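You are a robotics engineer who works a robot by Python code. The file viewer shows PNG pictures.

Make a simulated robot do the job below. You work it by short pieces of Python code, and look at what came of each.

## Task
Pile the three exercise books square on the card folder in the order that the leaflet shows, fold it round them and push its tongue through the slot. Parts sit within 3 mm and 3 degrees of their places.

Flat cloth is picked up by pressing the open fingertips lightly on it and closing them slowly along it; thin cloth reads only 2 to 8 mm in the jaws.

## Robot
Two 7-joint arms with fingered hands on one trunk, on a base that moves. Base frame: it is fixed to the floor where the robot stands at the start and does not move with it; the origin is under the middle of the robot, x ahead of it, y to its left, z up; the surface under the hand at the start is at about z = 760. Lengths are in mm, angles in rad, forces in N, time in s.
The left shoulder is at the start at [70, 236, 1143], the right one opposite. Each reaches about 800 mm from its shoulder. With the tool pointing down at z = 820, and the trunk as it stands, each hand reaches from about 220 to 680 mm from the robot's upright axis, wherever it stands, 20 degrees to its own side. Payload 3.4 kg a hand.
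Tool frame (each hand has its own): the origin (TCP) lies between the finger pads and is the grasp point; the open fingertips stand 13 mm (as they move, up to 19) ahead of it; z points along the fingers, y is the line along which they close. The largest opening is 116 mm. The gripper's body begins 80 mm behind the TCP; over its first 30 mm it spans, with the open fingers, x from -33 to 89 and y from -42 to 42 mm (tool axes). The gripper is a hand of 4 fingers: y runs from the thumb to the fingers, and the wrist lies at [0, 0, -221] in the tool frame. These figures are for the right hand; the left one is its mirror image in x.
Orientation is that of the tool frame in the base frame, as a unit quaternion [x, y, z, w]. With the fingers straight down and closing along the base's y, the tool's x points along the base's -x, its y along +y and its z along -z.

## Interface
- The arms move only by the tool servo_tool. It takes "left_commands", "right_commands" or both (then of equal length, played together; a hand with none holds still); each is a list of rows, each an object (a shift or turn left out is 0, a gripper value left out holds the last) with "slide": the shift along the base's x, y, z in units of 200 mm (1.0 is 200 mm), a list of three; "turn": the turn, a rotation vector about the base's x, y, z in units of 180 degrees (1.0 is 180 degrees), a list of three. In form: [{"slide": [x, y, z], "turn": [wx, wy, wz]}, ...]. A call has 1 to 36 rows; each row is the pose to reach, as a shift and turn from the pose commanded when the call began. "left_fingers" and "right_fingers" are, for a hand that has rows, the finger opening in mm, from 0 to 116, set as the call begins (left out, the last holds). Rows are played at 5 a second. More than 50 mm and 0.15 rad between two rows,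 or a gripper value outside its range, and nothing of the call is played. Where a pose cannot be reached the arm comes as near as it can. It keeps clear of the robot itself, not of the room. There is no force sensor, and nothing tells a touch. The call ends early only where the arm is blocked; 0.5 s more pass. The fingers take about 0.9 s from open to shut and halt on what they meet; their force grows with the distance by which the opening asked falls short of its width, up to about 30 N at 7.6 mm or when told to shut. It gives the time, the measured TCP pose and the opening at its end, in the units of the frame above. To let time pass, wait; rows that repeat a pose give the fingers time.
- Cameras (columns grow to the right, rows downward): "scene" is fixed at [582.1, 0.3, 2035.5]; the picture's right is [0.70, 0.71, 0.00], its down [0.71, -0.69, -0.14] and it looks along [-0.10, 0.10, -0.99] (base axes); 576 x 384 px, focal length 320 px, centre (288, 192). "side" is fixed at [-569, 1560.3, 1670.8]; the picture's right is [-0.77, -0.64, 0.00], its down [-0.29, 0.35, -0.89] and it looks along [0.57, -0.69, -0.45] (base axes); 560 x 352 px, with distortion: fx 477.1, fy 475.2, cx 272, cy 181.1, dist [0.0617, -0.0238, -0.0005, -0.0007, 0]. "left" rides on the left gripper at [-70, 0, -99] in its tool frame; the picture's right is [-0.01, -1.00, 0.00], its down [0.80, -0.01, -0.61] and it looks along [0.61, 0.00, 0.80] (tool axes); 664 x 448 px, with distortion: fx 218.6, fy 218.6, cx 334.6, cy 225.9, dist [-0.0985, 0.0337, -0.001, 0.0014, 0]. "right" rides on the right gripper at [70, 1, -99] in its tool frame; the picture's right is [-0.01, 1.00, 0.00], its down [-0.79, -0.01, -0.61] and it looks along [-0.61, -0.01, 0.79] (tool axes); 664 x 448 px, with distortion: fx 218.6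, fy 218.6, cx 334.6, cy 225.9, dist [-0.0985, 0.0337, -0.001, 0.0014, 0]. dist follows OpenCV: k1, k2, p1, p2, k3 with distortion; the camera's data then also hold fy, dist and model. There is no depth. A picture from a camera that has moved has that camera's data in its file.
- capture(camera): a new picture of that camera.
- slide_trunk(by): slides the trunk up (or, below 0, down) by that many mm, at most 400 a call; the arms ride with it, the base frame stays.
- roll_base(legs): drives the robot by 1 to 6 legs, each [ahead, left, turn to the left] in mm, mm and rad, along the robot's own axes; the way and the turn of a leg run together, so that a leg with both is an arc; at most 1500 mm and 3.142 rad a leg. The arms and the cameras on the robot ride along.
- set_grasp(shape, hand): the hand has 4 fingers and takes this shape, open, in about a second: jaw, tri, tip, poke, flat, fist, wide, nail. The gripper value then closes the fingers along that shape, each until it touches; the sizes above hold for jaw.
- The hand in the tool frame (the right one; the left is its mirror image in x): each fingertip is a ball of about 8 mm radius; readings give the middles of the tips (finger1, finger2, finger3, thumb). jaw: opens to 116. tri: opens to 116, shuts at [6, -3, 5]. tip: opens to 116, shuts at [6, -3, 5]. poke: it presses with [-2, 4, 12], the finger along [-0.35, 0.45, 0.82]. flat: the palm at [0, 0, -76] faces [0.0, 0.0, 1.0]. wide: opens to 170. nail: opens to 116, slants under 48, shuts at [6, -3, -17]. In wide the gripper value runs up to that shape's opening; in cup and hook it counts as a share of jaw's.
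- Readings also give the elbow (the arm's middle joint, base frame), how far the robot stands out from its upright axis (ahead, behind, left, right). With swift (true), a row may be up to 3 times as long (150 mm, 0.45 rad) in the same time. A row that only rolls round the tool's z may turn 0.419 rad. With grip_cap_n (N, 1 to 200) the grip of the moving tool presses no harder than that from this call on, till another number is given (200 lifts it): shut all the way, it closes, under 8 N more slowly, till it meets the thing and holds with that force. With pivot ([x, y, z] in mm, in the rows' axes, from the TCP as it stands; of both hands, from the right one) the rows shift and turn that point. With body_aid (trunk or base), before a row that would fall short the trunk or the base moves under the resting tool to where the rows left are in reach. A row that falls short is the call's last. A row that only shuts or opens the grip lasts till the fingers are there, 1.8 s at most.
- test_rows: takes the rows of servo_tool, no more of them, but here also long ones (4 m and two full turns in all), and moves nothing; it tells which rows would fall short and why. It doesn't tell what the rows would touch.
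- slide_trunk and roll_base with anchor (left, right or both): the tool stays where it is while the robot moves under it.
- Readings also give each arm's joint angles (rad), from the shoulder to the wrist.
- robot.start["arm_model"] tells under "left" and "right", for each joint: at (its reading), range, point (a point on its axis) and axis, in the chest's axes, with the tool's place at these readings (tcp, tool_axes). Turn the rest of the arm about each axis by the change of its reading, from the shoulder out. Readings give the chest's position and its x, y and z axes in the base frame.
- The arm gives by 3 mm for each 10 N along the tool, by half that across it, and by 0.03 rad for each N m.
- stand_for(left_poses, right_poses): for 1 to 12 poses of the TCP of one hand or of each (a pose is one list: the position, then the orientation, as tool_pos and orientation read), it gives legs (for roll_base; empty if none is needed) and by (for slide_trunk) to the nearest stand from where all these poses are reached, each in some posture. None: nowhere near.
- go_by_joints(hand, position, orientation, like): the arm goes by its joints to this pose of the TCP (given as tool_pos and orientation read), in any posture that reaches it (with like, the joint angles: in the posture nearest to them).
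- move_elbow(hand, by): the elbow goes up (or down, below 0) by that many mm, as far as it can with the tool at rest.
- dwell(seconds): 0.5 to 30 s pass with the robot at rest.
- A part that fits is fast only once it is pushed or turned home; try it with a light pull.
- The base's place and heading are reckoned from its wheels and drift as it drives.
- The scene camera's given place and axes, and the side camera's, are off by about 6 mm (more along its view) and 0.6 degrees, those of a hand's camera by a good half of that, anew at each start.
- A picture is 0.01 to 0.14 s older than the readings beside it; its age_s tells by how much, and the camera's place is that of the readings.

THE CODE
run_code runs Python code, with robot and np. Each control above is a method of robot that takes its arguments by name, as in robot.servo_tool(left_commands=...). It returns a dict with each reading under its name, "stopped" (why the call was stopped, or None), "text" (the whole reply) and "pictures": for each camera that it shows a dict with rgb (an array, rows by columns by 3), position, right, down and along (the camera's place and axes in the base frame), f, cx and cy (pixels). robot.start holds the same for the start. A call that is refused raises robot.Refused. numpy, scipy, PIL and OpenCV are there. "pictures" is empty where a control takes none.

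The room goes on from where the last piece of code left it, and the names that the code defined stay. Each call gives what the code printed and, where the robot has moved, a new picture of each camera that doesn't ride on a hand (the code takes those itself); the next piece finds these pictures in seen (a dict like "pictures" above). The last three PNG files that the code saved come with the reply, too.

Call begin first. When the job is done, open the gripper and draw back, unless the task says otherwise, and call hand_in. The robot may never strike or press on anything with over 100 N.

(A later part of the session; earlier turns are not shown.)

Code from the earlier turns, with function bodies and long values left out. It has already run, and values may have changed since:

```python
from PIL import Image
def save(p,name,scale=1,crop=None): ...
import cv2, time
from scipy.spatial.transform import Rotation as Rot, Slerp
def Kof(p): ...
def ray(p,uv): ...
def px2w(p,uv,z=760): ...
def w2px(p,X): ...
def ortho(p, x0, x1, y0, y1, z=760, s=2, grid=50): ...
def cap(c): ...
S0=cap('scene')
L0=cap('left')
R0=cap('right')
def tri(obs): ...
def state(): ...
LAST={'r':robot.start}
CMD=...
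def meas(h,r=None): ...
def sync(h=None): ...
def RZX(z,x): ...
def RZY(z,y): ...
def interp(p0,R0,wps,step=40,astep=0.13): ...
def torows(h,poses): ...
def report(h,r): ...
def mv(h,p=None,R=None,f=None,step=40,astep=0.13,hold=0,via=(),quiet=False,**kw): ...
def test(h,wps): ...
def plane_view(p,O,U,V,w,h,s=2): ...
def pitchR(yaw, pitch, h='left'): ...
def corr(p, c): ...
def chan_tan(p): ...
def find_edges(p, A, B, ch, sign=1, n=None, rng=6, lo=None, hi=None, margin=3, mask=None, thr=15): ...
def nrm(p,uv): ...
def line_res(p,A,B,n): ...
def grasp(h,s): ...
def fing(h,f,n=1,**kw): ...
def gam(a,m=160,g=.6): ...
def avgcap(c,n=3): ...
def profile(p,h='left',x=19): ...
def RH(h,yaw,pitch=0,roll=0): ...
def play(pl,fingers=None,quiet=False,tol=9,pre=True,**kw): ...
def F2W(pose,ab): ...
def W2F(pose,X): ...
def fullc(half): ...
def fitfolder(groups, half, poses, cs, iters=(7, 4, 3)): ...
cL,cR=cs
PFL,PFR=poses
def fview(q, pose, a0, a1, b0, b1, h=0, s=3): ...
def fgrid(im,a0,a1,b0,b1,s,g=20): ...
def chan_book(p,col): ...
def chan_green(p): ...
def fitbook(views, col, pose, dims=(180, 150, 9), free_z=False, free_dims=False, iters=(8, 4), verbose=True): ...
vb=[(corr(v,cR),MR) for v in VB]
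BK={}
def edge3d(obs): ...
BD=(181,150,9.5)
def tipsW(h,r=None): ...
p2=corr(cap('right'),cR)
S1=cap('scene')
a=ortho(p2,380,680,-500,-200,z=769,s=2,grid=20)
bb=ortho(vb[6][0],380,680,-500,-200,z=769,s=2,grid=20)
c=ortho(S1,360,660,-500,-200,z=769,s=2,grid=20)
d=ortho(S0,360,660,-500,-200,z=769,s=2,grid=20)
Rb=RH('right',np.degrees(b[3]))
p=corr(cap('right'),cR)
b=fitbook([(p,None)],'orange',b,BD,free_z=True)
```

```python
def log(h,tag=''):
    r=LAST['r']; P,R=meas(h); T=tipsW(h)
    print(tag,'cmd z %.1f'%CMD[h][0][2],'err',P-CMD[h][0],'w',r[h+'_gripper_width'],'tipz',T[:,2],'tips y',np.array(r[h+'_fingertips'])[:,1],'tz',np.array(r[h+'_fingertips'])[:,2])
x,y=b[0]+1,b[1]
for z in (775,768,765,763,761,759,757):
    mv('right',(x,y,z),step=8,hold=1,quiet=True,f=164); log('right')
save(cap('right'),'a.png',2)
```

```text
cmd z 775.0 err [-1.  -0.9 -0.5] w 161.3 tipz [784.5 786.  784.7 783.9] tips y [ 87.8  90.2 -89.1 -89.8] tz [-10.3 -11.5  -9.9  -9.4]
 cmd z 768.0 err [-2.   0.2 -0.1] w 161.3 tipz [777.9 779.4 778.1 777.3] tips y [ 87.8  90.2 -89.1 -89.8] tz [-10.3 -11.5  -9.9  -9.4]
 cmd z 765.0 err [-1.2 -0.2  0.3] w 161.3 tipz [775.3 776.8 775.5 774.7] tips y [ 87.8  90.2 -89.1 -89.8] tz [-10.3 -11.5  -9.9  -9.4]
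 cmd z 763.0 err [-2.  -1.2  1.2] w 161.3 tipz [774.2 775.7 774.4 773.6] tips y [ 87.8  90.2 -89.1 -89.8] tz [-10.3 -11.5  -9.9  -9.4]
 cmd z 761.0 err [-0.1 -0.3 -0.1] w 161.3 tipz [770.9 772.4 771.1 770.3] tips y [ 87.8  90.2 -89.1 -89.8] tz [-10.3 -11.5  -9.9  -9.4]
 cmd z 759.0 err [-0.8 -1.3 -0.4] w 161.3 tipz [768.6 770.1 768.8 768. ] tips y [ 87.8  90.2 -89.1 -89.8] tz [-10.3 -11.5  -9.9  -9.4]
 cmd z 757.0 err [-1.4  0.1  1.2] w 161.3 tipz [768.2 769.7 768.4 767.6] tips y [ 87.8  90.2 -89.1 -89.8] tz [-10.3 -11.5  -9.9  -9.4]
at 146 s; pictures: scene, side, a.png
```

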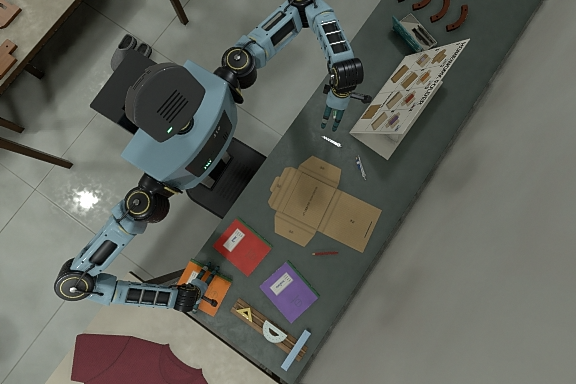

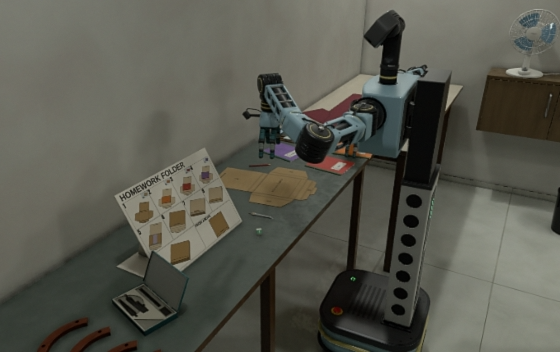

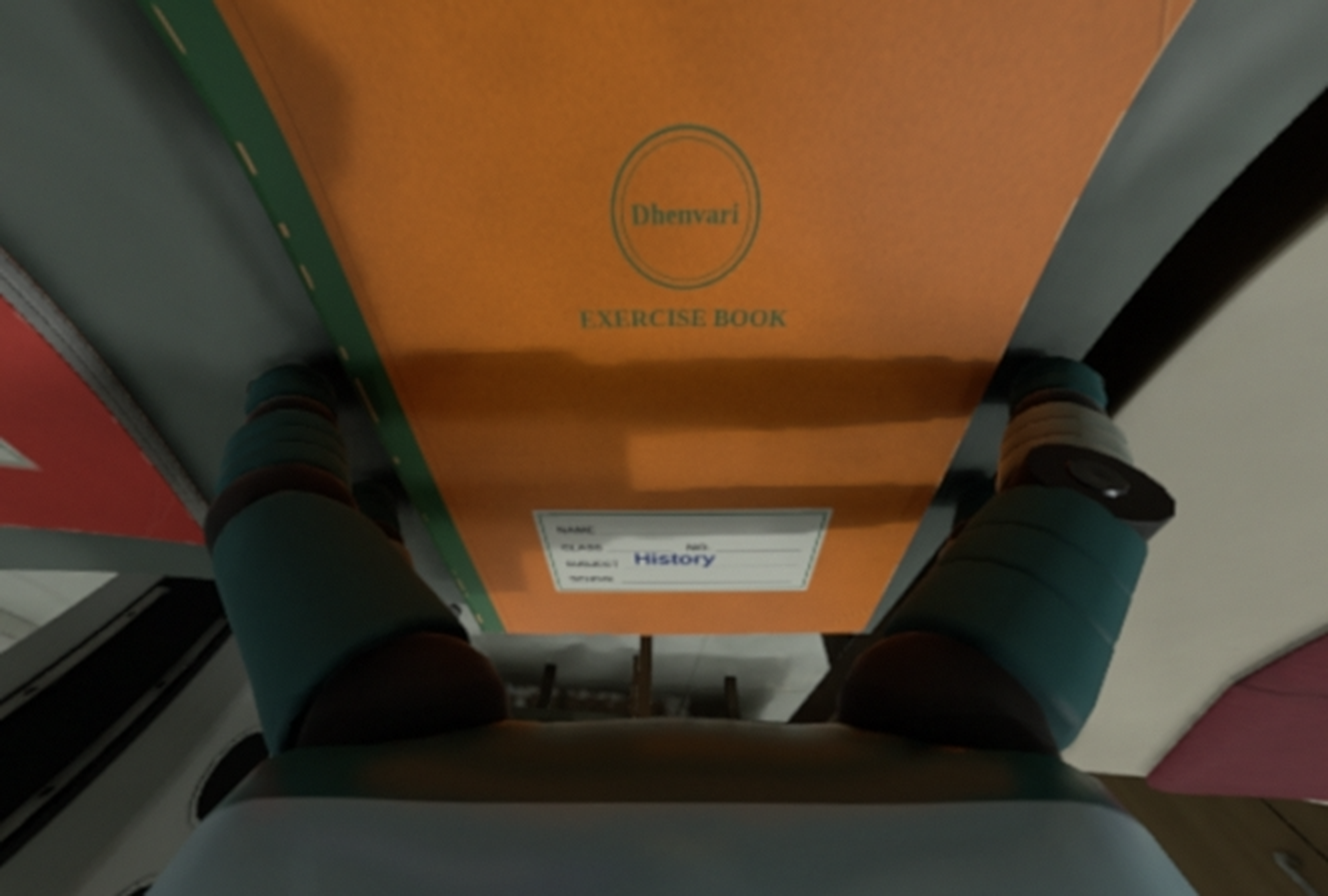

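```python
def inhand(col,guess,h='right',verbose=False,**kw):
    p=corr(cap(h),cR if h=='right' else cL)
    bb=fitbook([(p,None)],col,guess,BD,free_z=True,iters=(8,4),verbose=verbose,**kw)
    P,R=meas(h); rel=R.inv().apply(bb[:3]-P)
    hx=R.apply([1,0,0]); dth=np.degrees(bb[3]-np.arctan2(hx[1],hx[0]))
    return bb,rel,dth,p
print(inhand('orange',b)[:3])
for z in (755.5,754,752.5):
    mv('right',(x,y,z),step=8,hold=1,quiet=True); log('right'); print('   ',inhand('orange',b)[:3])
```

```text
(array([ 506.3, -369.1,  767.2,    0.3]), array([-0.5,  1.7, -9. ]), np.float64(-0.09198956336897883))
 cmd z 755.5 err [-0.2 -0.1  1.5] w 165.8 tipz [769.6 766.4 768.6 768.6] tips y [ 92.   89.1 -92.6 -92.2] tz [-12.9  -9.4 -11.3 -11.6]
    (array([ 505.6, -369.2,  769.3,    0.3]), array([ -2.3,   0.9, -12.3]), np.float64(0.0004017062836303689))
 cmd z 754.0 err [-1.2 -0.4  3. ] w 163.7 tipz [767.8 766.9 767.4 768.1] tips y [ 93.1  91.5 -88.6 -91.5] tz [-11.5 -10.2  -9.7 -10.8]
    (array([ 507.5, -369. ,  767.7,    0.3]), array([  0.6,   1.3, -10.7]), np.float64(-0.14622723828580036))
 cmd z 752.5 err [-1.1 -0.1  4.1] w 163.4 tipz [767.5 766.8 766.7 766.8] tips y [ 91.6  91.5 -91.2 -89.3] tz [-10.9 -10.2 -10.1 -10.2]
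    (array([ 505.5, -368. ,  767.8,    0.3]), array([ -1.1,   0.1, -11.2]), np.float64(-0.12095149703294812))
at 150 s; pictures: scene, side
```

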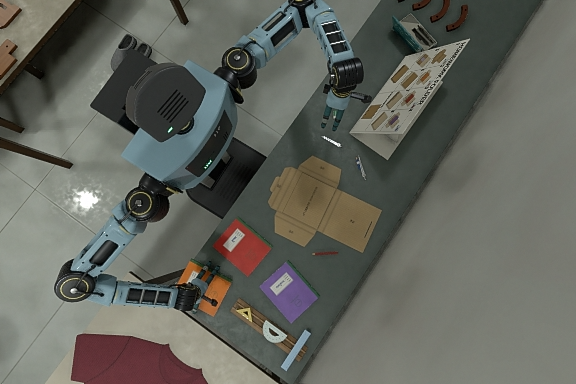

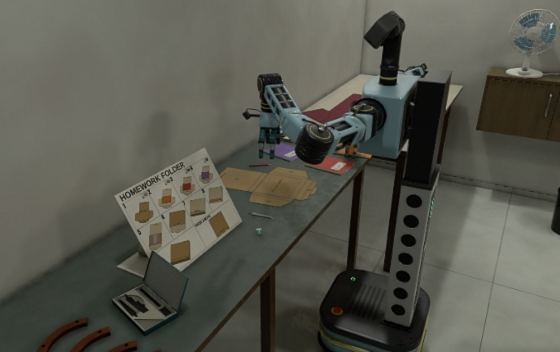

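```python
MOUNT={}
for h,p0 in(('left',L0),('right',R0)):
    P,R=meas(h,robot.start); MOUNT[h]={k:(R.inv().apply(np.array(p0[k])-(P if k=='position' else 0))) for k in('position','right','down','along')}
print(MOUNT)
def toolpose(p,h):
    # tool pose implied by an uncorrected picture
    A=np.array([p['right'],p['down'],p['along']]); B=np.array([MOUNT[h][k] for k in('right','down','along')])
    R=Rot.align_vectors(A,B)[0]; return np.array(p['position'])-R.apply(MOUNT[h]['position']),R
def inhand(col,guess,h='right',verbose=False,**kw):
    p0=cap(h); p=corr(p0,cR if h=='right' else cL)
    bb=fitbook([(p,None)],col,guess,BD,free_z=True,iters=(8,4),verbose=verbose,**kw)
    P,R=toolpose(p0,h); rel=R.inv().apply(bb[:3]-P)
    hx=R.apply([1,0,0]); dth=np.degrees(bb[3]-np.arctan2(hx[1],hx[0]))
    return bb,rel,round(dth,2),p
mv('right',(x,y-.5,760),step=8,hold=1,quiet=True); log('right')
fing('right',135,5,grip_cap_n=15); log('right'); print(inhand('orange',b)[:3])
mv('right',(x,y,772),step=4,hold=1,quiet=True); log('right')
g=b.copy(); g[2]+=11; o=inhand('orange',g,verbose=True); print(o[:3]); save(o[3],'a.png',2)
```

```text
{'left': {'position': array([-69.7,  -0.7, -99.3]), 'right': array([-0., -1.,  0.]), 'down': array([ 0.8, -0. , -0.6]), 'along': array([ 0.6, -0. ,  0.8])}, 'right': {'position': array([ 71.6,  -0.3, -98.4]), 'right': array([-0.,  1., -0.]), 'down': array([-0.8, -0. , -0.6]), 'along': array([-0.6, -0. ,  0.8])}}
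 cmd z 760.0 err [-1.4 -0.2 -0.1] w 166.5 tipz [769.9 770.8 768.9 770. ] tips y [ 90.4  91.  -88.3 -92.1] tz [-10.  -10.7  -9.  -10.3]
right f 135 -> 146.9 [[19.0, 81.9, -4.6], [-18.8, 80.8, -4.9], [-18.0, -80.9, -4.8], [19.3, -81.2, -4.8]]
 cmd z 760.0 err [-1.  -0.4  2.1] w 146.9 tipz [766.7 767.2 766.9 766.7] tips y [ 81.9  80.8 -80.9 -81.2] tz [-4.6 -4.9 -4.8 -4.8]
(array([ 507. , -369.4,  768.8,    0.3]), array([ 1.9,  0.1, -5.2]), np.float64(-0.08))
 cmd z 772.0 err [-1.8  0.3  1.9] w 120.8 tipz [771.5 772.  770.8 772.8] tips y [ 67.9  68.4 -68.1 -70.5] tz [2.5 2.2 3.  0.8]
orange [ 565.3 -346.6  778.7] 13.80 deg [181.  150.    9.5] n [(0, 1), (1, 5), (2, 1)] res 0.06
(array([ 565.3, -346.6,  778.7,    0.2]), array([63.8, -1.8, -4.7]), np.float64(-5.29))
at 154 s; pictures: scene, side, a.png
```

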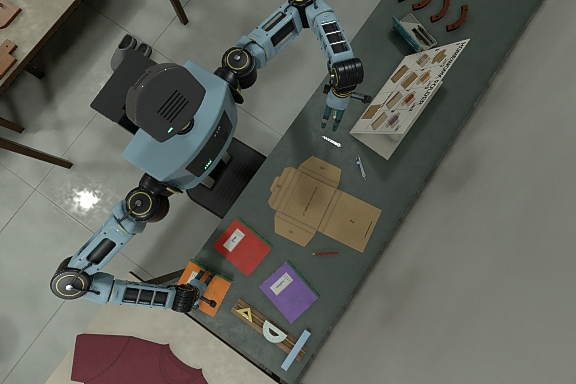

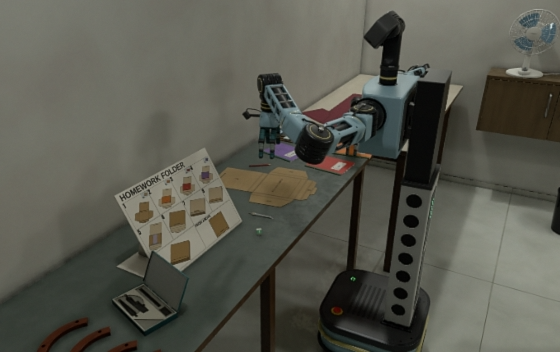

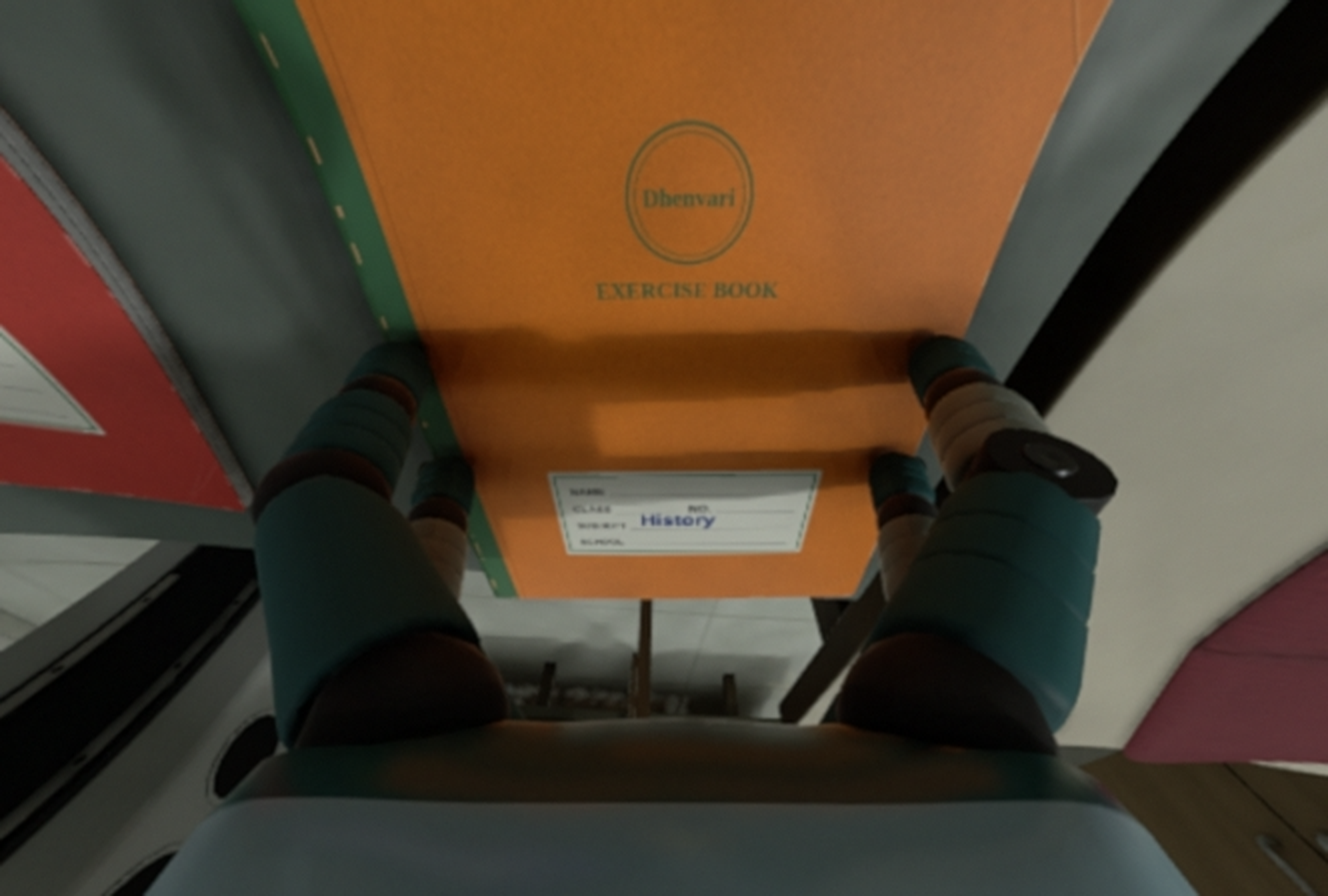

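```python
mv('right',(x,y,800),step=10,quiet=True)
mv('right',(x+10,y+30,900),f=150,grip_cap_n=200)
p=corr(cap('right'),cR); b=fitbook([(p,None)],'orange',b,BD,free_z=True)
# mirror of the earlier profile set-up
Rq2=RZX((0,.5,-.87),(0,-.87,-.5)); Rr2=RZX((0,-.87,-.5),(0,.5,-.87))
test('right',[((560,-200,980),RH('right',-40)),((580,0,980),Rq2)])
test('left',[((480,330,1020),RH('left',90)),((560,200,980),RH('left',90,-30)),((580,70,930),Rr2)])
test('left',[((480,330,1020),RH('left',-30)),((520,250,1000),RH('left',-90,0)),((560,200,980),RH('left',-90,30)),((580,70,930),RH('left',-90,60))])
```

```text
right t=156.1 pos [ 516.8 -336.8  899.9] err [-0.8  0.7 -0.1] aerr(deg) [-0.2  0.3  0.1] w 149.5 J [1.64, 1.96, -1.73, 2.33, -1.65, 1.53, -1.28] stop: None
orange [ 510.1 -368.3  767.8] 19.05 deg [181.  150.    9.5] n [(0, 30), (1, 23), (2, 30), (3, 23)] res 0.24
every row is in reach
right fingertips at the last pose, as now bent (base frame): [[496.0, -20.0, 976.0], [496.0, 13.0, 995.0], [662.0, 13.0, 995.0], [662.0, -20.0, 976.0]]
every row is in reach
left fingertips at the last pose, as now bent (base frame): [[647.0, 55.0, 947.0], [647.0, 74.0, 914.0], [515.0, 75.0, 914.0], [515.0, 56.0, 946.0]]
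every row is in reach
left fingertips at the last pose, as now bent (base frame): [[647.0, 55.0, 947.0], [647.0, 74.0, 914.0], [515.0, 75.0, 914.0], [515.0, 56.0, 946.0]]
at 156 s; pictures: scene, side
```

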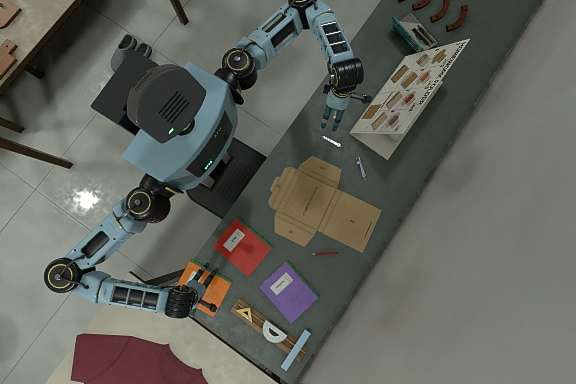

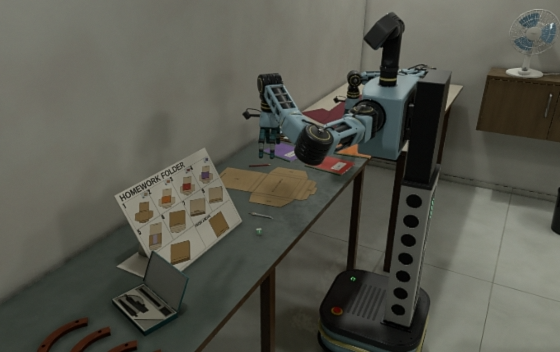

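```python
mv('right',(580,0,975),Rq2,via=[((560,-200,980),RH('right',-40))])
mv('left',(580,80,925),RH('left',-90,60),via=[((480,330,1020),RH('left',-30)),((520,250,1000),RH('left',-90,0)),((560,200,980),RH('left',-90,30))],hold=1)
def profile2(p,h,x):
    P,R=meas(h); s=6
    im=plane_view(p,P+R.apply([x,-115,-60]),R.apply([0,1,0]),R.apply([0,0,1]),230,80,s); im=gam(im); ov=im.copy()
    for y in range(-110,111,10): cv2.line(ov,((y+115)*s,0),((y+115)*s,80*s),(255,255,255),1); cv2.putText(im,str(y),((y+115)*s,12),0,.45,(255,0,0),1)
    for z in range(-50,21,10): cv2.line(ov,(0,(z+60)*s),(230*s,(z+60)*s),(255,255,255),1); cv2.putText(im,str(z),(0,(z+60)*s),0,.45,(255,0,0),1)
    im=cv2.addWeighted(im,.8,ov,.2,0)
    for t in LAST['r'][h+'_fingertips']:
        if t[0]*x>0: cv2.circle(im,(int((t[1]+115)*s),int((t[2]+60)*s)),8*s,(255,255,0),1)
    return im
ims=[]
for f in (165,148):
    fing('right',f,4); p=corr(avgcap('left'),cL); ims.append(profile2(p,'right',-19))
Image.fromarray(np.vstack(ims)).save('a.png'); save(p,'b.png',2)
```

```text
right t=159.9 pos [578.9   2.1 975.1] err [-1.1  2.1  0.1] aerr(deg) [0.1 0.  0. ] w 149.5 J [1.64, 1.08, -1.58, 2.13, -1.37, 1.09, 1.27] stop: None
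left t=166.5 pos [580.6  78.5 927.2] err [ 0.6 -1.5  2.2] aerr(deg) [ 0.4  0.2 -0.2] w 115.7 J [0.96, 0.56, -1.09, 1.55, -1.16, 1.14, -2.74] stop: None
right f 165 -> 165.4 [[18.8, 92.4, -12.1], [-18.7, 90.0, -11.5], [-19.1, -91.9, -10.3], [19.0, -91.3, -12.1]]
right f 148 -> 147.9 [[19.7, 81.7, -5.0], [-19.0, 82.4, -5.6], [-18.4, -82.5, -4.8], [19.0, -82.7, -5.6]]
at 170 s; pictures: scene, side, a.png, b.png
```

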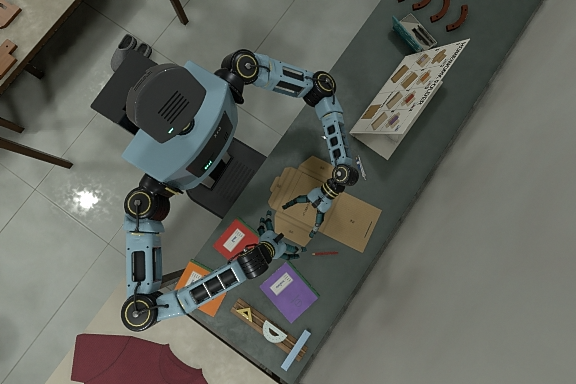

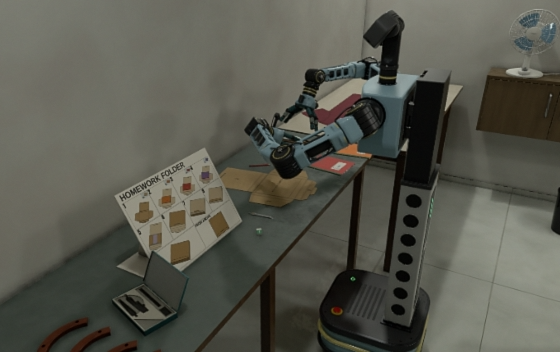

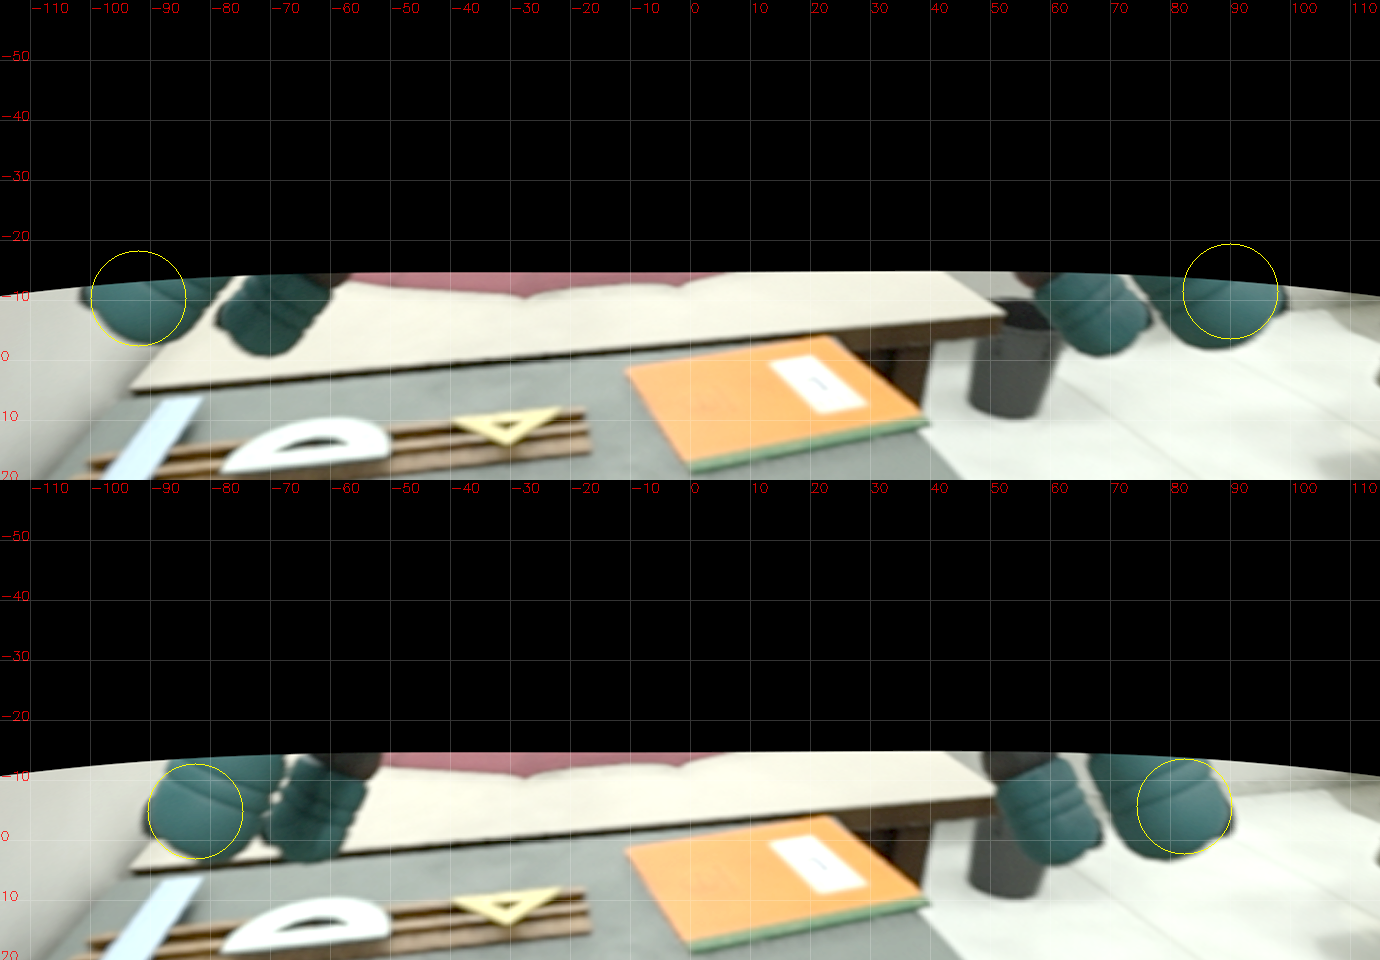

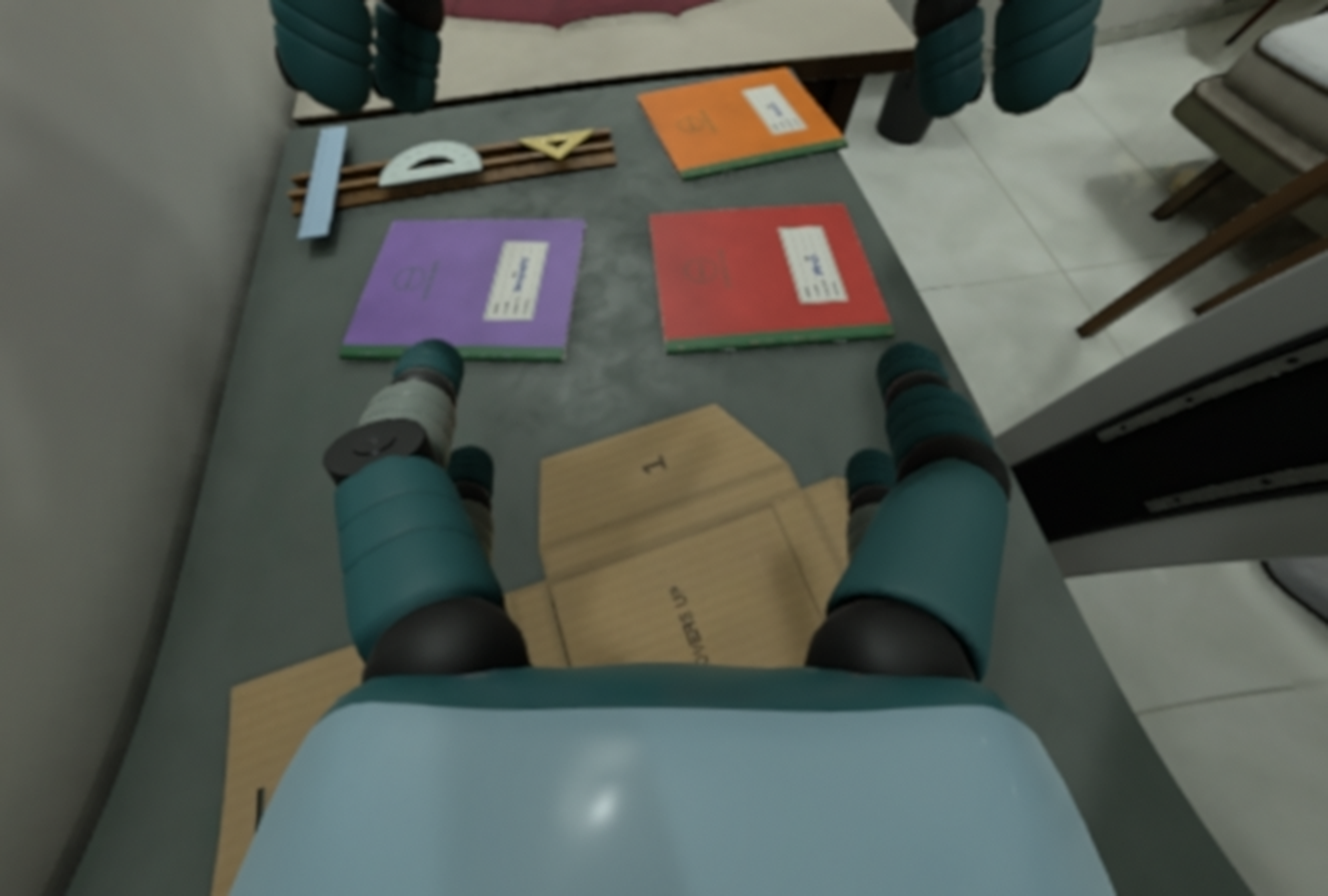

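```python
mv('left',(420,380,1020),RH('left',10),via=[((560,200,980),RH('left',-90,30)),((520,250,1000),RH('left',-90,0)),((480,330,1020),RH('left',-30))])
mv('right',(508,-367,830),Rb,via=[((560,-200,980),RH('right',-40)),((515,-340,900),Rb)],f=162,hold=1)
b,rel,dth,p=inhand('orange',b,verbose=True); print(rel,dth)
x,y=b[0]+1,b[1]-.5
mv('right',(x,y,775),step=20,quiet=True); mv('right',(x,y,759),step=6,hold=1,quiet=True); log('right')
fing('right',0,8,grip_cap_n=5); log('right'); print(inhand('orange',b)[:3])
mv('right',(x,y,763),step=2,hold=1,quiet=True); log('right'); print(inhand('orange',b)[:3])
```

```text
left t=175.1 pos [ 422.4  381.7 1023.2] err [2.4 1.7 3.2] aerr(deg) [-0.1 -0.4  0.1] w 115.7 J [1.52, 1.36, -1.22, 2.17, -1.41, 1.82, -0.82] stop: None
right t=179.4 pos [ 505.9 -367.6  829.3] err [-2.1 -0.6 -0.7] aerr(deg) [0.1 0.2 0.2] w 160.3 J [1.45, 1.98, -1.85, 2.23, -1.77, 1.24, -1.37] stop: None
orange [ 507.5 -370.   768.4] 19.08 deg [181.  150.    9.5] n [(0, 30), (1, 23), (2, 30), (3, 1)] res 0.07
[ 2.1  0.9 62.6] -0.23
 cmd z 759.0 err [-0.7 -1.  -0.8] w 160.3 tipz [765.8 766.8 768.4 767.6] tips y [ 88.8  89.4 -88.3 -89. ] tz [-7.9 -8.8 -9.9 -9.2]
right f 0 -> 146.2 [[19.1, 81.3, -6.0], [-18.9, 81.1, -4.6], [-18.9, -81.3, -4.9], [19.6, -80.2, -4.3]]
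 cmd z 759.0 err [-0.5 -0.7  2.5] w 146.2 tipz [767.4 766.1 766.5 765.8] tips y [ 81.3  81.1 -81.3 -80.2] tz [-6.  -4.6 -4.9 -4.3]
(array([ 508.9, -373. ,  768.1,    0.3]), array([ 1.4, -0.3, -5.5]), np.float64(-0.34))
 cmd z 763.0 err [-0.8 -1.8  0.6] w 145.8 tipz [769.1 767.6 767.7 768.5] tips y [ 80.7  79.5 -81.  -79.1] tz [-5.8 -4.1 -3.8 -4.8]
(array([ 508.5, -373.3,  768.3,    0.3]), array([ 1.6, -0.7, -4.1]), np.float64(-0.3))
at 184 s; pictures: scene, side
```

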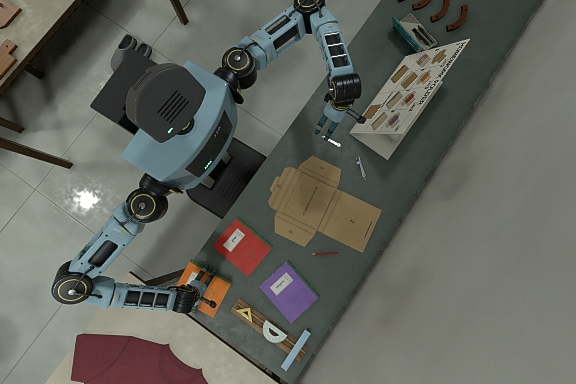

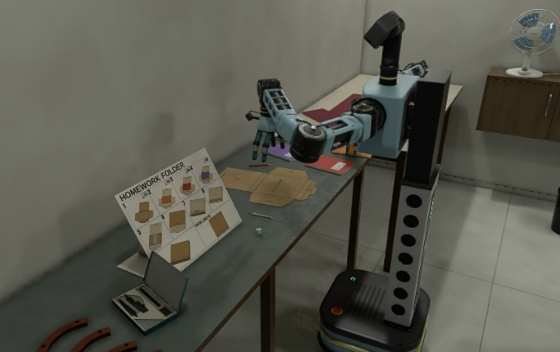

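```python
for z in (767,771):
    mv('right',(x,y,z),step=2,hold=1,quiet=True); log('right'); o=inhand('orange',b); b=o[0]; print(o[:3])
    if LAST['r']['right_gripper_width']<140: break
save(o[3],'a.png',2)
```

```text
cmd z 767.0 err [-2.9 -0.9  1.6] w 142.2 tipz [769.9 770.4 770.8 770.5] tips y [ 77.2  76.7 -77.2 -76.9] tz [-1.6 -1.9 -1.9 -1.8]
(array([ 506.6, -370.2,  768. ,    0.3]), array([ 1.4, -2.2,  1.4]), np.float64(-0.29))
 cmd z 771.0 err [-1.7 -0.4  3.5] w 134.8 tipz [773.9 773.5 773.5 772.8] tips y [ 71.3  70.2 -70.  -72.2] tz [0.6 1.2 1.  1.5]
(array([ 505.5, -370. ,  769. ,    0.3]), array([ 1.2, -2. ,  6.1]), np.float64(-0.31))
at 187 s; pictures: scene, side, a.png
```

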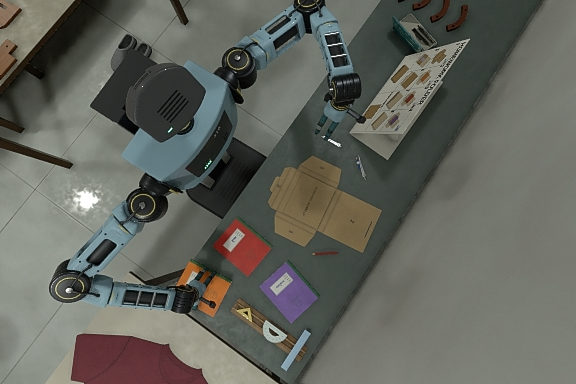

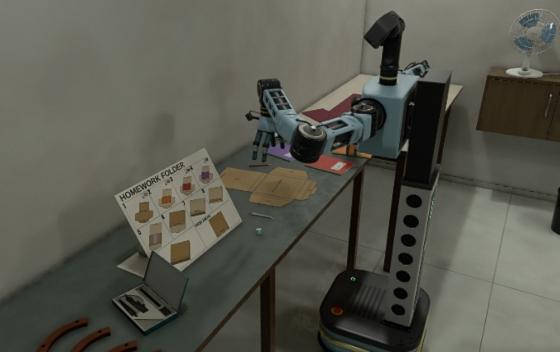

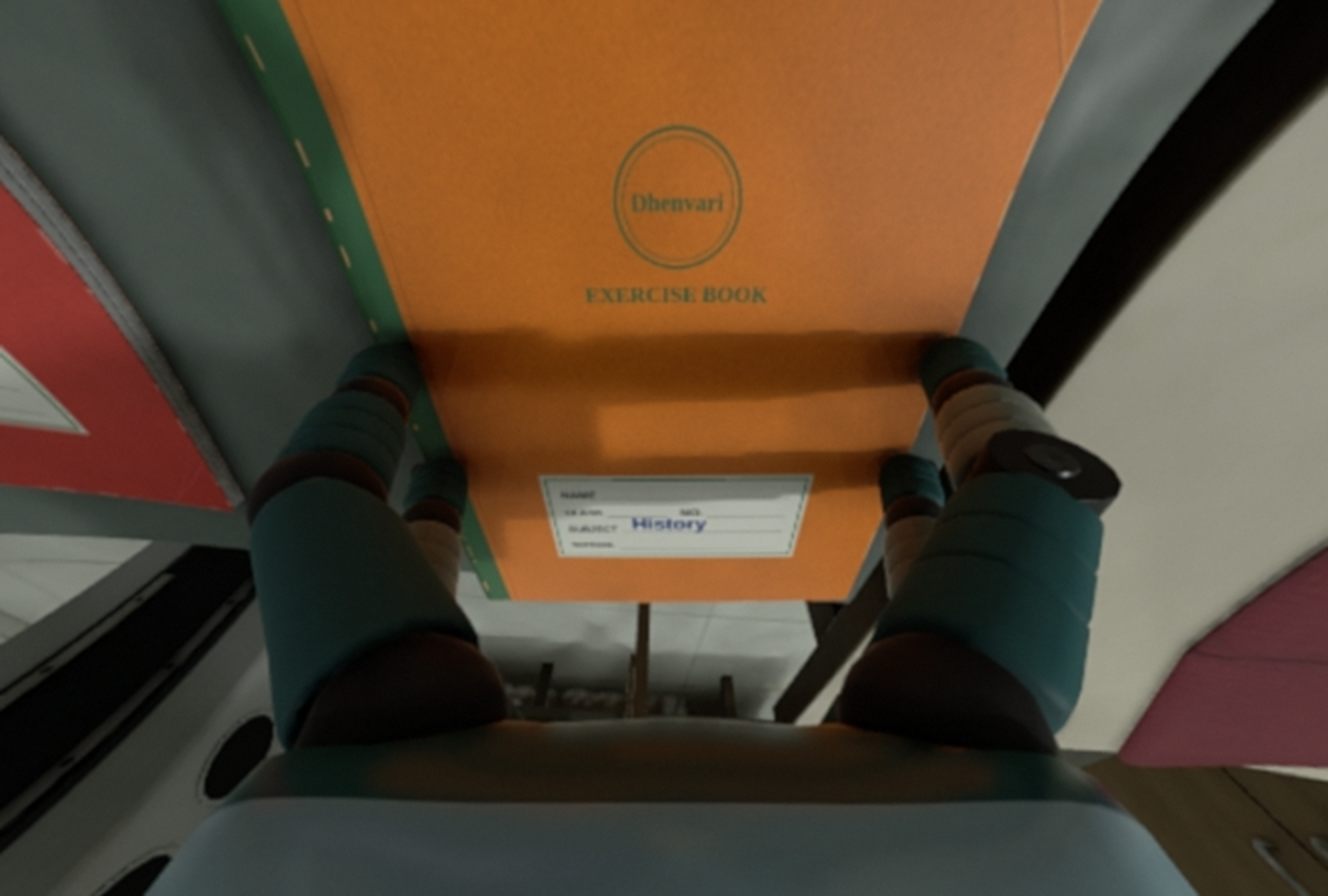

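```python
mv('right',(x,y,800),step=10,quiet=True,f=140,grip_cap_n=200)
mv('right',(x,y,830),f=162,hold=1,quiet=True)
BK['orange']=inhand('orange',b,verbose=True)[0]
def over(col,z=835):
    b=BK[col]; Rb=RH('right',np.degrees(b[3]))
    mv('right',(b[0],b[1],z),Rb,f=163,hold=2,quiet=True)
    p=corr(cap('right'),cR)
    b=fitbook([(p,None)],col,b,BD,iters=(14,8,4),free_z=True,verbose=True); BK[col]=b
    return b,p
BK['red'][2]=768
b,p=over('red'); save(p,'a.png',2)
```

```text
orange [ 509.1 -369.9  767.8] 18.95 deg [181.  150.    9.5] n [(0, 30), (1, 23), (2, 30), (3, 5)] res 0.24
red [ 501.9 -150.   767.7] 6.24 deg [181.  150.    9.5] n [(0, 30), (1, 23), (2, 30), (3, 21)] res 0.28
at 190 s; pictures: scene, side, a.png
```

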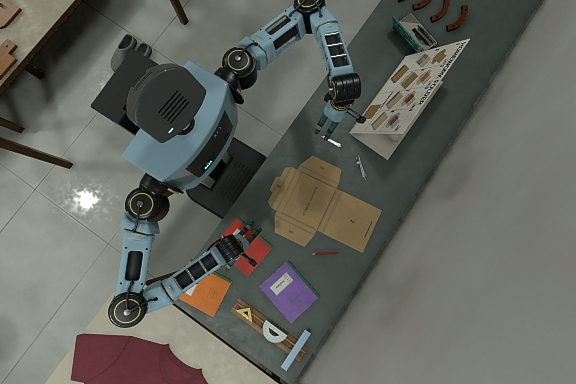

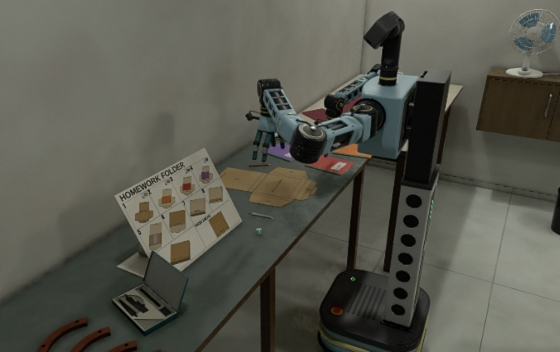

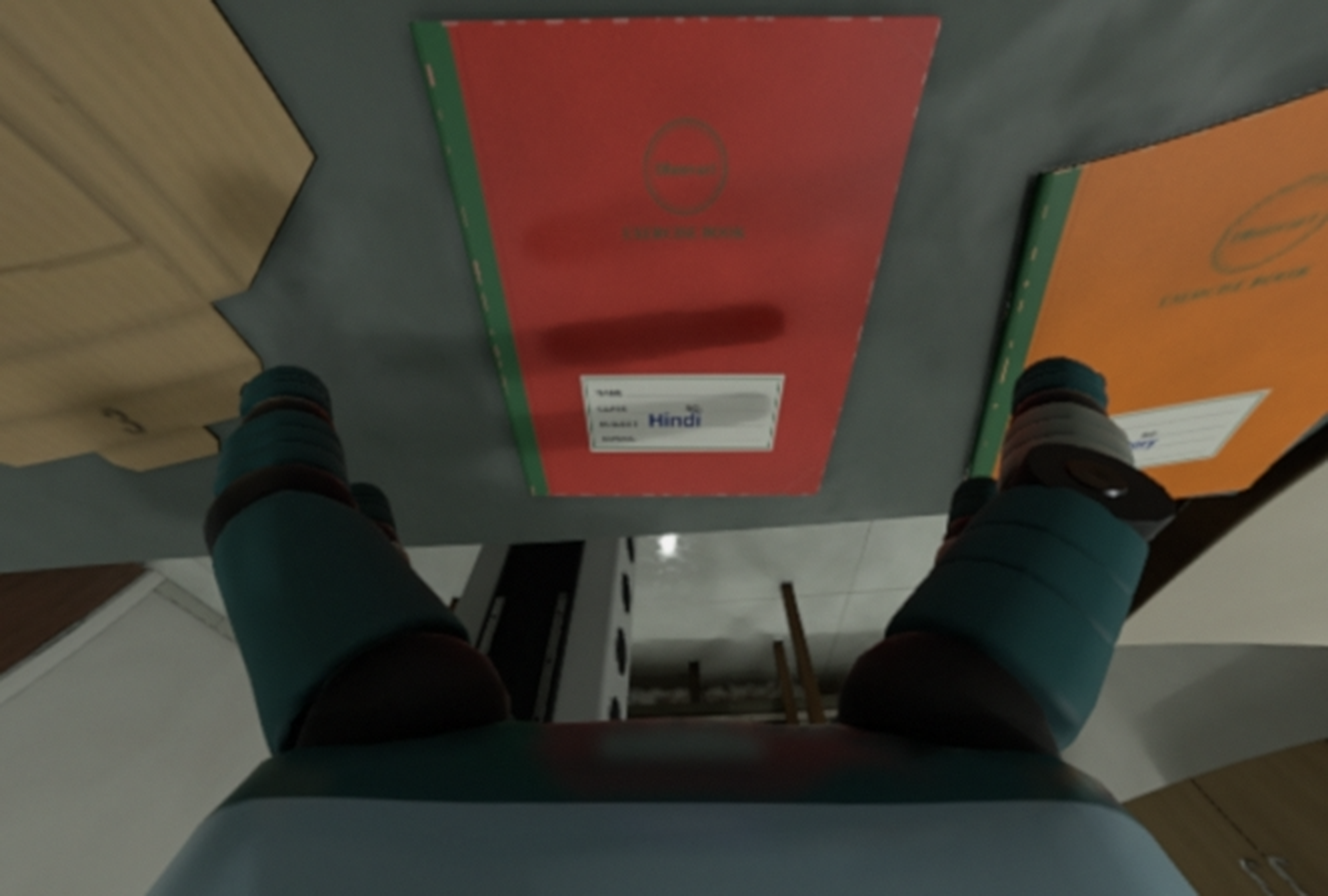

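```python
def steer(col,path,step=15):
    b=BK[col]; Rb=RH('right',np.degrees(b[3]))
    mv('right',(b[0]+.5,b[1],778),Rb,step=20,quiet=True); mv('right',(b[0]+.5,b[1],761),step=6,hold=1,quiet=True); log('right')
    fing('right',146,3,grip_cap_n=6); log('right')
    for (px,py,th) in path:
        mv('right',(px,py,761),RH('right',th),step=step,astep=.1,quiet=True); log('right')
    fing('right',162,2,grip_cap_n=200)
    mv('right',(px,py,835),step=25,hold=1,quiet=True)
    BK[col]=np.array([px,py,768,np.radians(th)])
    p=corr(cap('right'),cR); BK[col]=fitbook([(p,None)],col,BK[col],BD,iters=(14,8,4),free_z=True); return p
p=steer('red',[(497,-120,8)])
b,p=over('orange')
assert np.linalg.norm(b[:2]-[509,-370])<6
p=steer('orange',[(516,-340,19),(516,-338,-80)]); save(p,'a.png',2)
```

```text
cmd z 761.0 err [0.  0.1 0.8] w 162.6 tipz [771.5 772.1 772.1 772.6] tips y [ 89.9  89.3 -91.2 -90.8] tz [ -9.8 -10.2 -10.2 -10.9]
right f 146 -> 148.1 [[19.6, 81.4, -5.3], [-18.8, 81.8, -3.6], [-19.1, -82.0, -5.0], [18.4, -82.0, -5.5]]
 cmd z 761.0 err [-1.5  0.1  2.2] w 148.1 tipz [768.4 766.9 768.3 768.6] tips y [ 81.4  81.8 -82.  -82. ] tz [-5.3 -3.6 -5.  -5.5]
 cmd z 761.0 err [-1.6  0.   1.2] w 146.3 tipz [767.2 767.2 767.5 767.8] tips y [ 81.4  81.2 -82.  -82. ] tz [-5.3 -5.1 -5.  -5.5]
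right f 162 -> 159.7 [[19.4, 90.2, -9.8], [-18.5, 88.5, -8.8], [-19.2, -90.3, -10.6], [18.4, -87.7, -8.8]]
red [ 495.8 -121.   767.6] 7.48 deg [181.  150.    9.5] n [(0, 30), (1, 23), (2, 30), (3, 23)] res 0.27
orange [ 507.7 -369.7  769.1] 19.13 deg [181.  150.    9.5] n [(0, 30), (1, 23), (2, 30), (3, 23)] res 0.26
 cmd z 761.0 err [-1.3 -1.4 -0.7] w 162.3 tipz [770.6 770.3 770.9 771. ] tips y [ 89.1  90.3 -90.3 -91.1] tz [-10.3  -9.8 -10.6 -10.9]
right f 146 -> 148.8 [[18.4, 80.5, -4.6], [-19.1, 82.0, -4.9], [-19.1, -81.8, -5.4], [18.8, -81.1, -5.0]]
 cmd z 761.0 err [-2.1  0.3  0.9] w 148.8 tipz [766.4 766.8 767.4 766.9] tips y [ 80.5  82.  -81.8 -81.1] tz [-4.6 -4.9 -5.4 -5. ]
 cmd z 761.0 err [-1.1 -0.1  1.3] w 150.2 tipz [767.3 768.1 767.3 767.7] tips y [ 82.   82.3 -80.8 -82.9] tz [-5.1 -5.8 -4.9 -5.4]
 cmd z 761.0 err [-0.1  0.8  1.2] w 146.7 tipz [766.8 768.  767.4 767.3] tips y [ 81.9  82.3 -80.8 -81.4] tz [-4.9 -5.8 -4.9 -5.1]
right f 162 -> 163.1 [[18.7, 89.7, -9.4], [-19.3, 89.9, -10.0], [-18.7, -90.4, -9.7], [17.6, -89.9, -10.5]]
orange [ 516.  -340.4  768.9] -74.71 deg [181.  150.    9.5] n [(0, 30), (1, 23), (2, 30), (3, 15)] res 0.30
at 216 s; pictures: scene, side, a.png
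```

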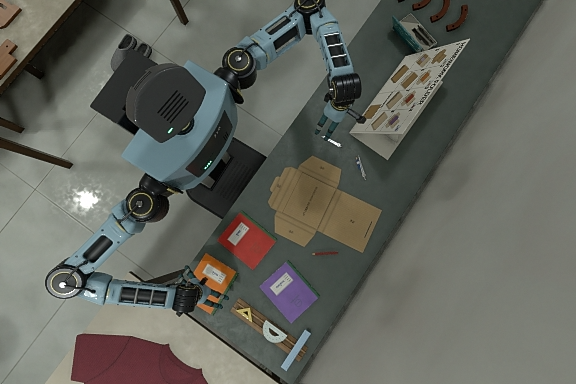

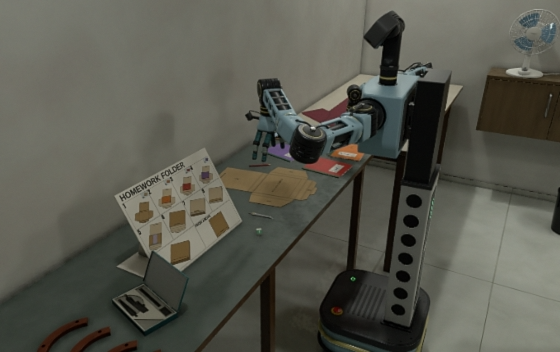

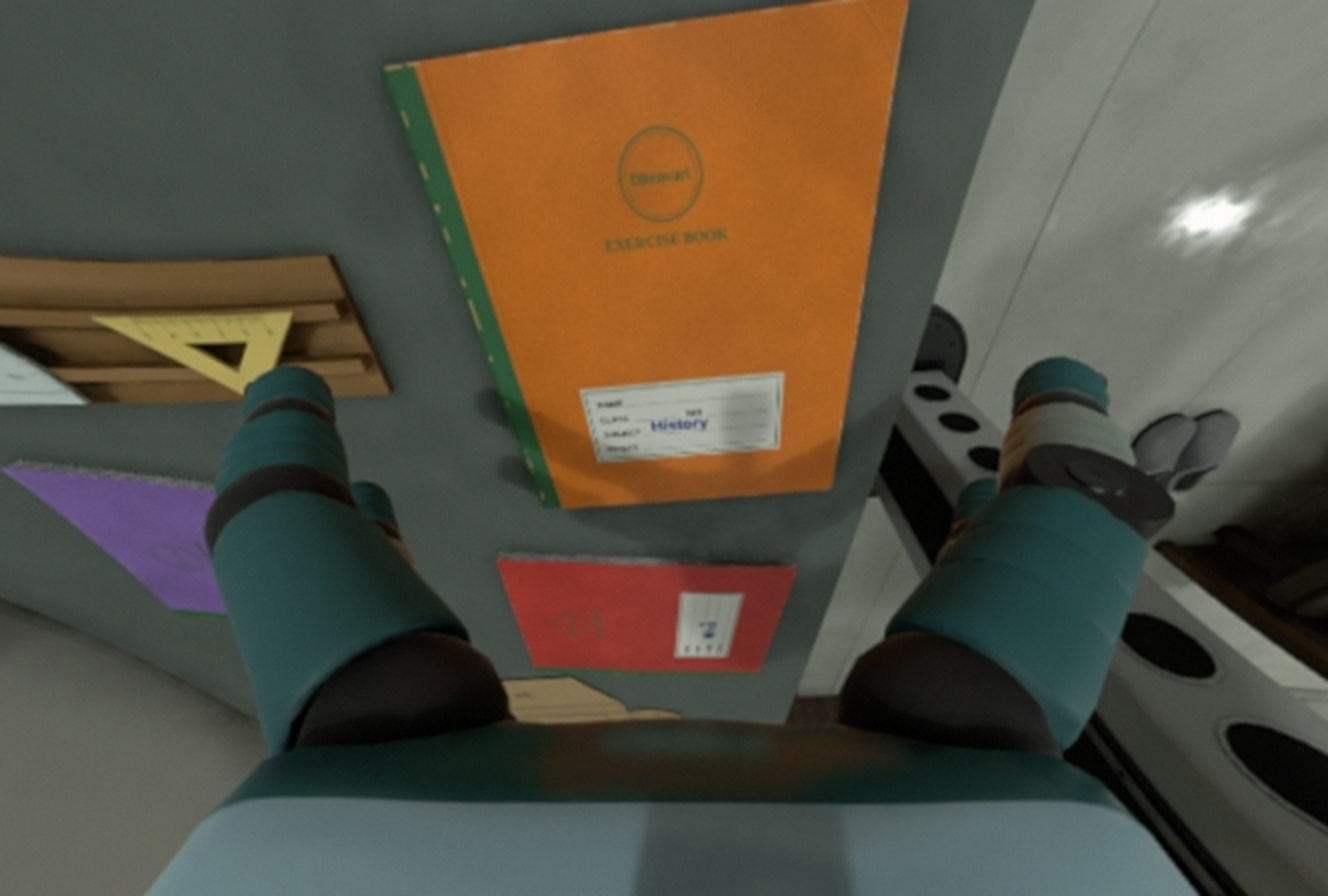

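```python
TILT=20
def bi(C,th,half,zb,tilt=None):
    # C book centre xy, th a-direction (deg), half: ball-centre distance, zb ball-centre height
    tilt=TILT if tilt is None else tilt
    l=np.array([-np.sin(np.radians(th)),np.cos(np.radians(th)),0]); c=np.array([C[0],C[1],zb]); o={}
    for h,sg in(('left',1),('right',-1)):
        R=RH(h,th+90*sg,-tilt); o[h]=(c+sg*half*l-R.apply([-19*sg,0,5]),R)
    return o
def pl(pr): return list(pr[0])+list(pr[1].as_quat())
pick=bi(BK['orange'],15.3,110,768); place=bi(F2W(PFR,(11.5,0)),20,110,770)
print(pick['left'][0],pick['right'][0],place['left'][0],place['right'][0])
print(robot.stand_for(left_poses=[pl(pick['left']),pl(place['left'])],right_poses=[pl(pick['right']),pl(place['right'])])['text'])
print(robot.stand_for(left_poses=[pl(pick['left'])],right_poses=[pl(pick['right'])])['text'])
up=np.array([0,0,100])
test('left',[((450,200,950),RH('left',60)),(place['left'][0]+up,place['left'][1]),place['left'],((480,0,800),place['left'][1]),((480,-100,800),place['left'][1]),((480,-200,800),place['left'][1]),pick['left']])
test('right',[(pick['right'][0]+up,pick['right'][1]),pick['right'],place['right']])
```

```text
[ 491.2 -249.8  779.2] [ 540.7 -430.9  779.2] [521.  253.2 781.2] [585.2  76.8 781.2]
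legs: [[75.0, -75.0, 0.0]]
by: -100.0
legs: [[0.0, -150.0, 0.0]]
by: 0.0
left hand would fall short: row 6, 7 (row 6: the arm would meet the robot's body; short by 16.0 mm and 0.0 rad; no clear posture reaches the last pose from here; it does with the base 0.0 mm ahead and -100.0 to the left; it does with the tool turned by [-0.506, -0.14, 0.0] rad about the base axes; with body_aid the robot looks for a place from which the rows are in reach)
left fingertips at the last pose, as now bent (base frame): [[425.0, -252.0, 771.0], [434.0, -287.0, 784.0], [561.0, -252.0, 784.0], [552.0, -218.0, 771.0]]
every row is in reach
right fingertips at the last pose, as now bent (base frame): [[507.0, 26.0, 784.0], [495.0, 59.0, 797.0], [664.0, 121.0, 797.0], [675.0, 88.0, 784.0]]
at 216 s; pictures: scene, side
```

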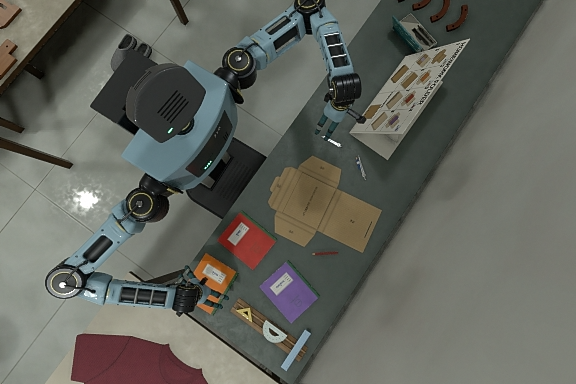

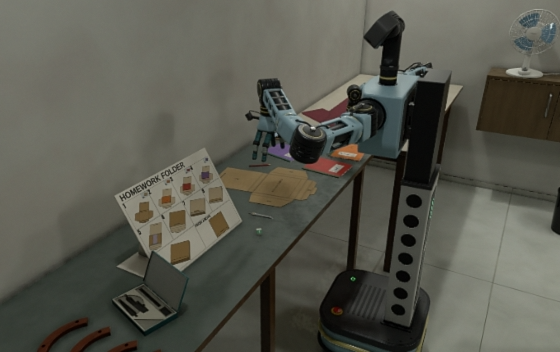

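```python
mv('right',(540,-380,900),RH('right',-75,-10),f=116); grasp('right','jaw')
mv('left',(480,250,950),RH('left',90,0),via=[((450,320,1000),RH('left',50))])
r=robot.roll_base(legs=[[0,-160,0]]); LAST['r']=r; sync(); print(r['stopped'],r['robot x, y, heading'])
test('left',[((480,-100,900),place['left'][1]),(pick['left'][0]+up,pick['left'][1]),pick['left'],((500,0,800),place['left'][1]),place['left']])
test('right',[(pick['right'][0]+up,pick['right'][1]),pick['right'],((560,-180,800),place['right'][1]),place['right']])
```

```text
right t=217.6 pos [ 539.  -380.   900.1] err [-1.   0.   0.1] aerr(deg) [0.4 0.1 0. ] w 115.2 J [1.67, 1.97, -1.76, 2.04, -1.46, 1.49, 0.05] stop: None
right jaw 115.7 [[19.2, 64.9, 5.0], [-19.3, 66.4, 4.7], [-18.9, -66.8, 4.7], [18.0, -65.6, 6.2]]
left t=221.5 pos [481.1 248.2 952.4] err [ 1.1 -1.8  2.4] aerr(deg) [0.1 0.2 0. ] w 115.7 J [1.45, 0.88, -1.38, 2.1, -1.59, 1.7, 0.95] stop: None
None [173.9, -161.2, 0.254]
every row is in reach
left fingertips at the last pose, as now bent (base frame): [[454.0, 248.0, 768.0], [466.0, 214.0, 781.0], [590.0, 260.0, 782.0], [578.0, 292.0, 769.0]]
every row is in reach
right fingertips at the last pose, as now bent (base frame): [[528.0, 41.0, 772.0], [515.0, 74.0, 785.0], [639.0, 119.0, 785.0], [651.0, 87.0, 773.0]]
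at 223 s; pictures: scene, side
```

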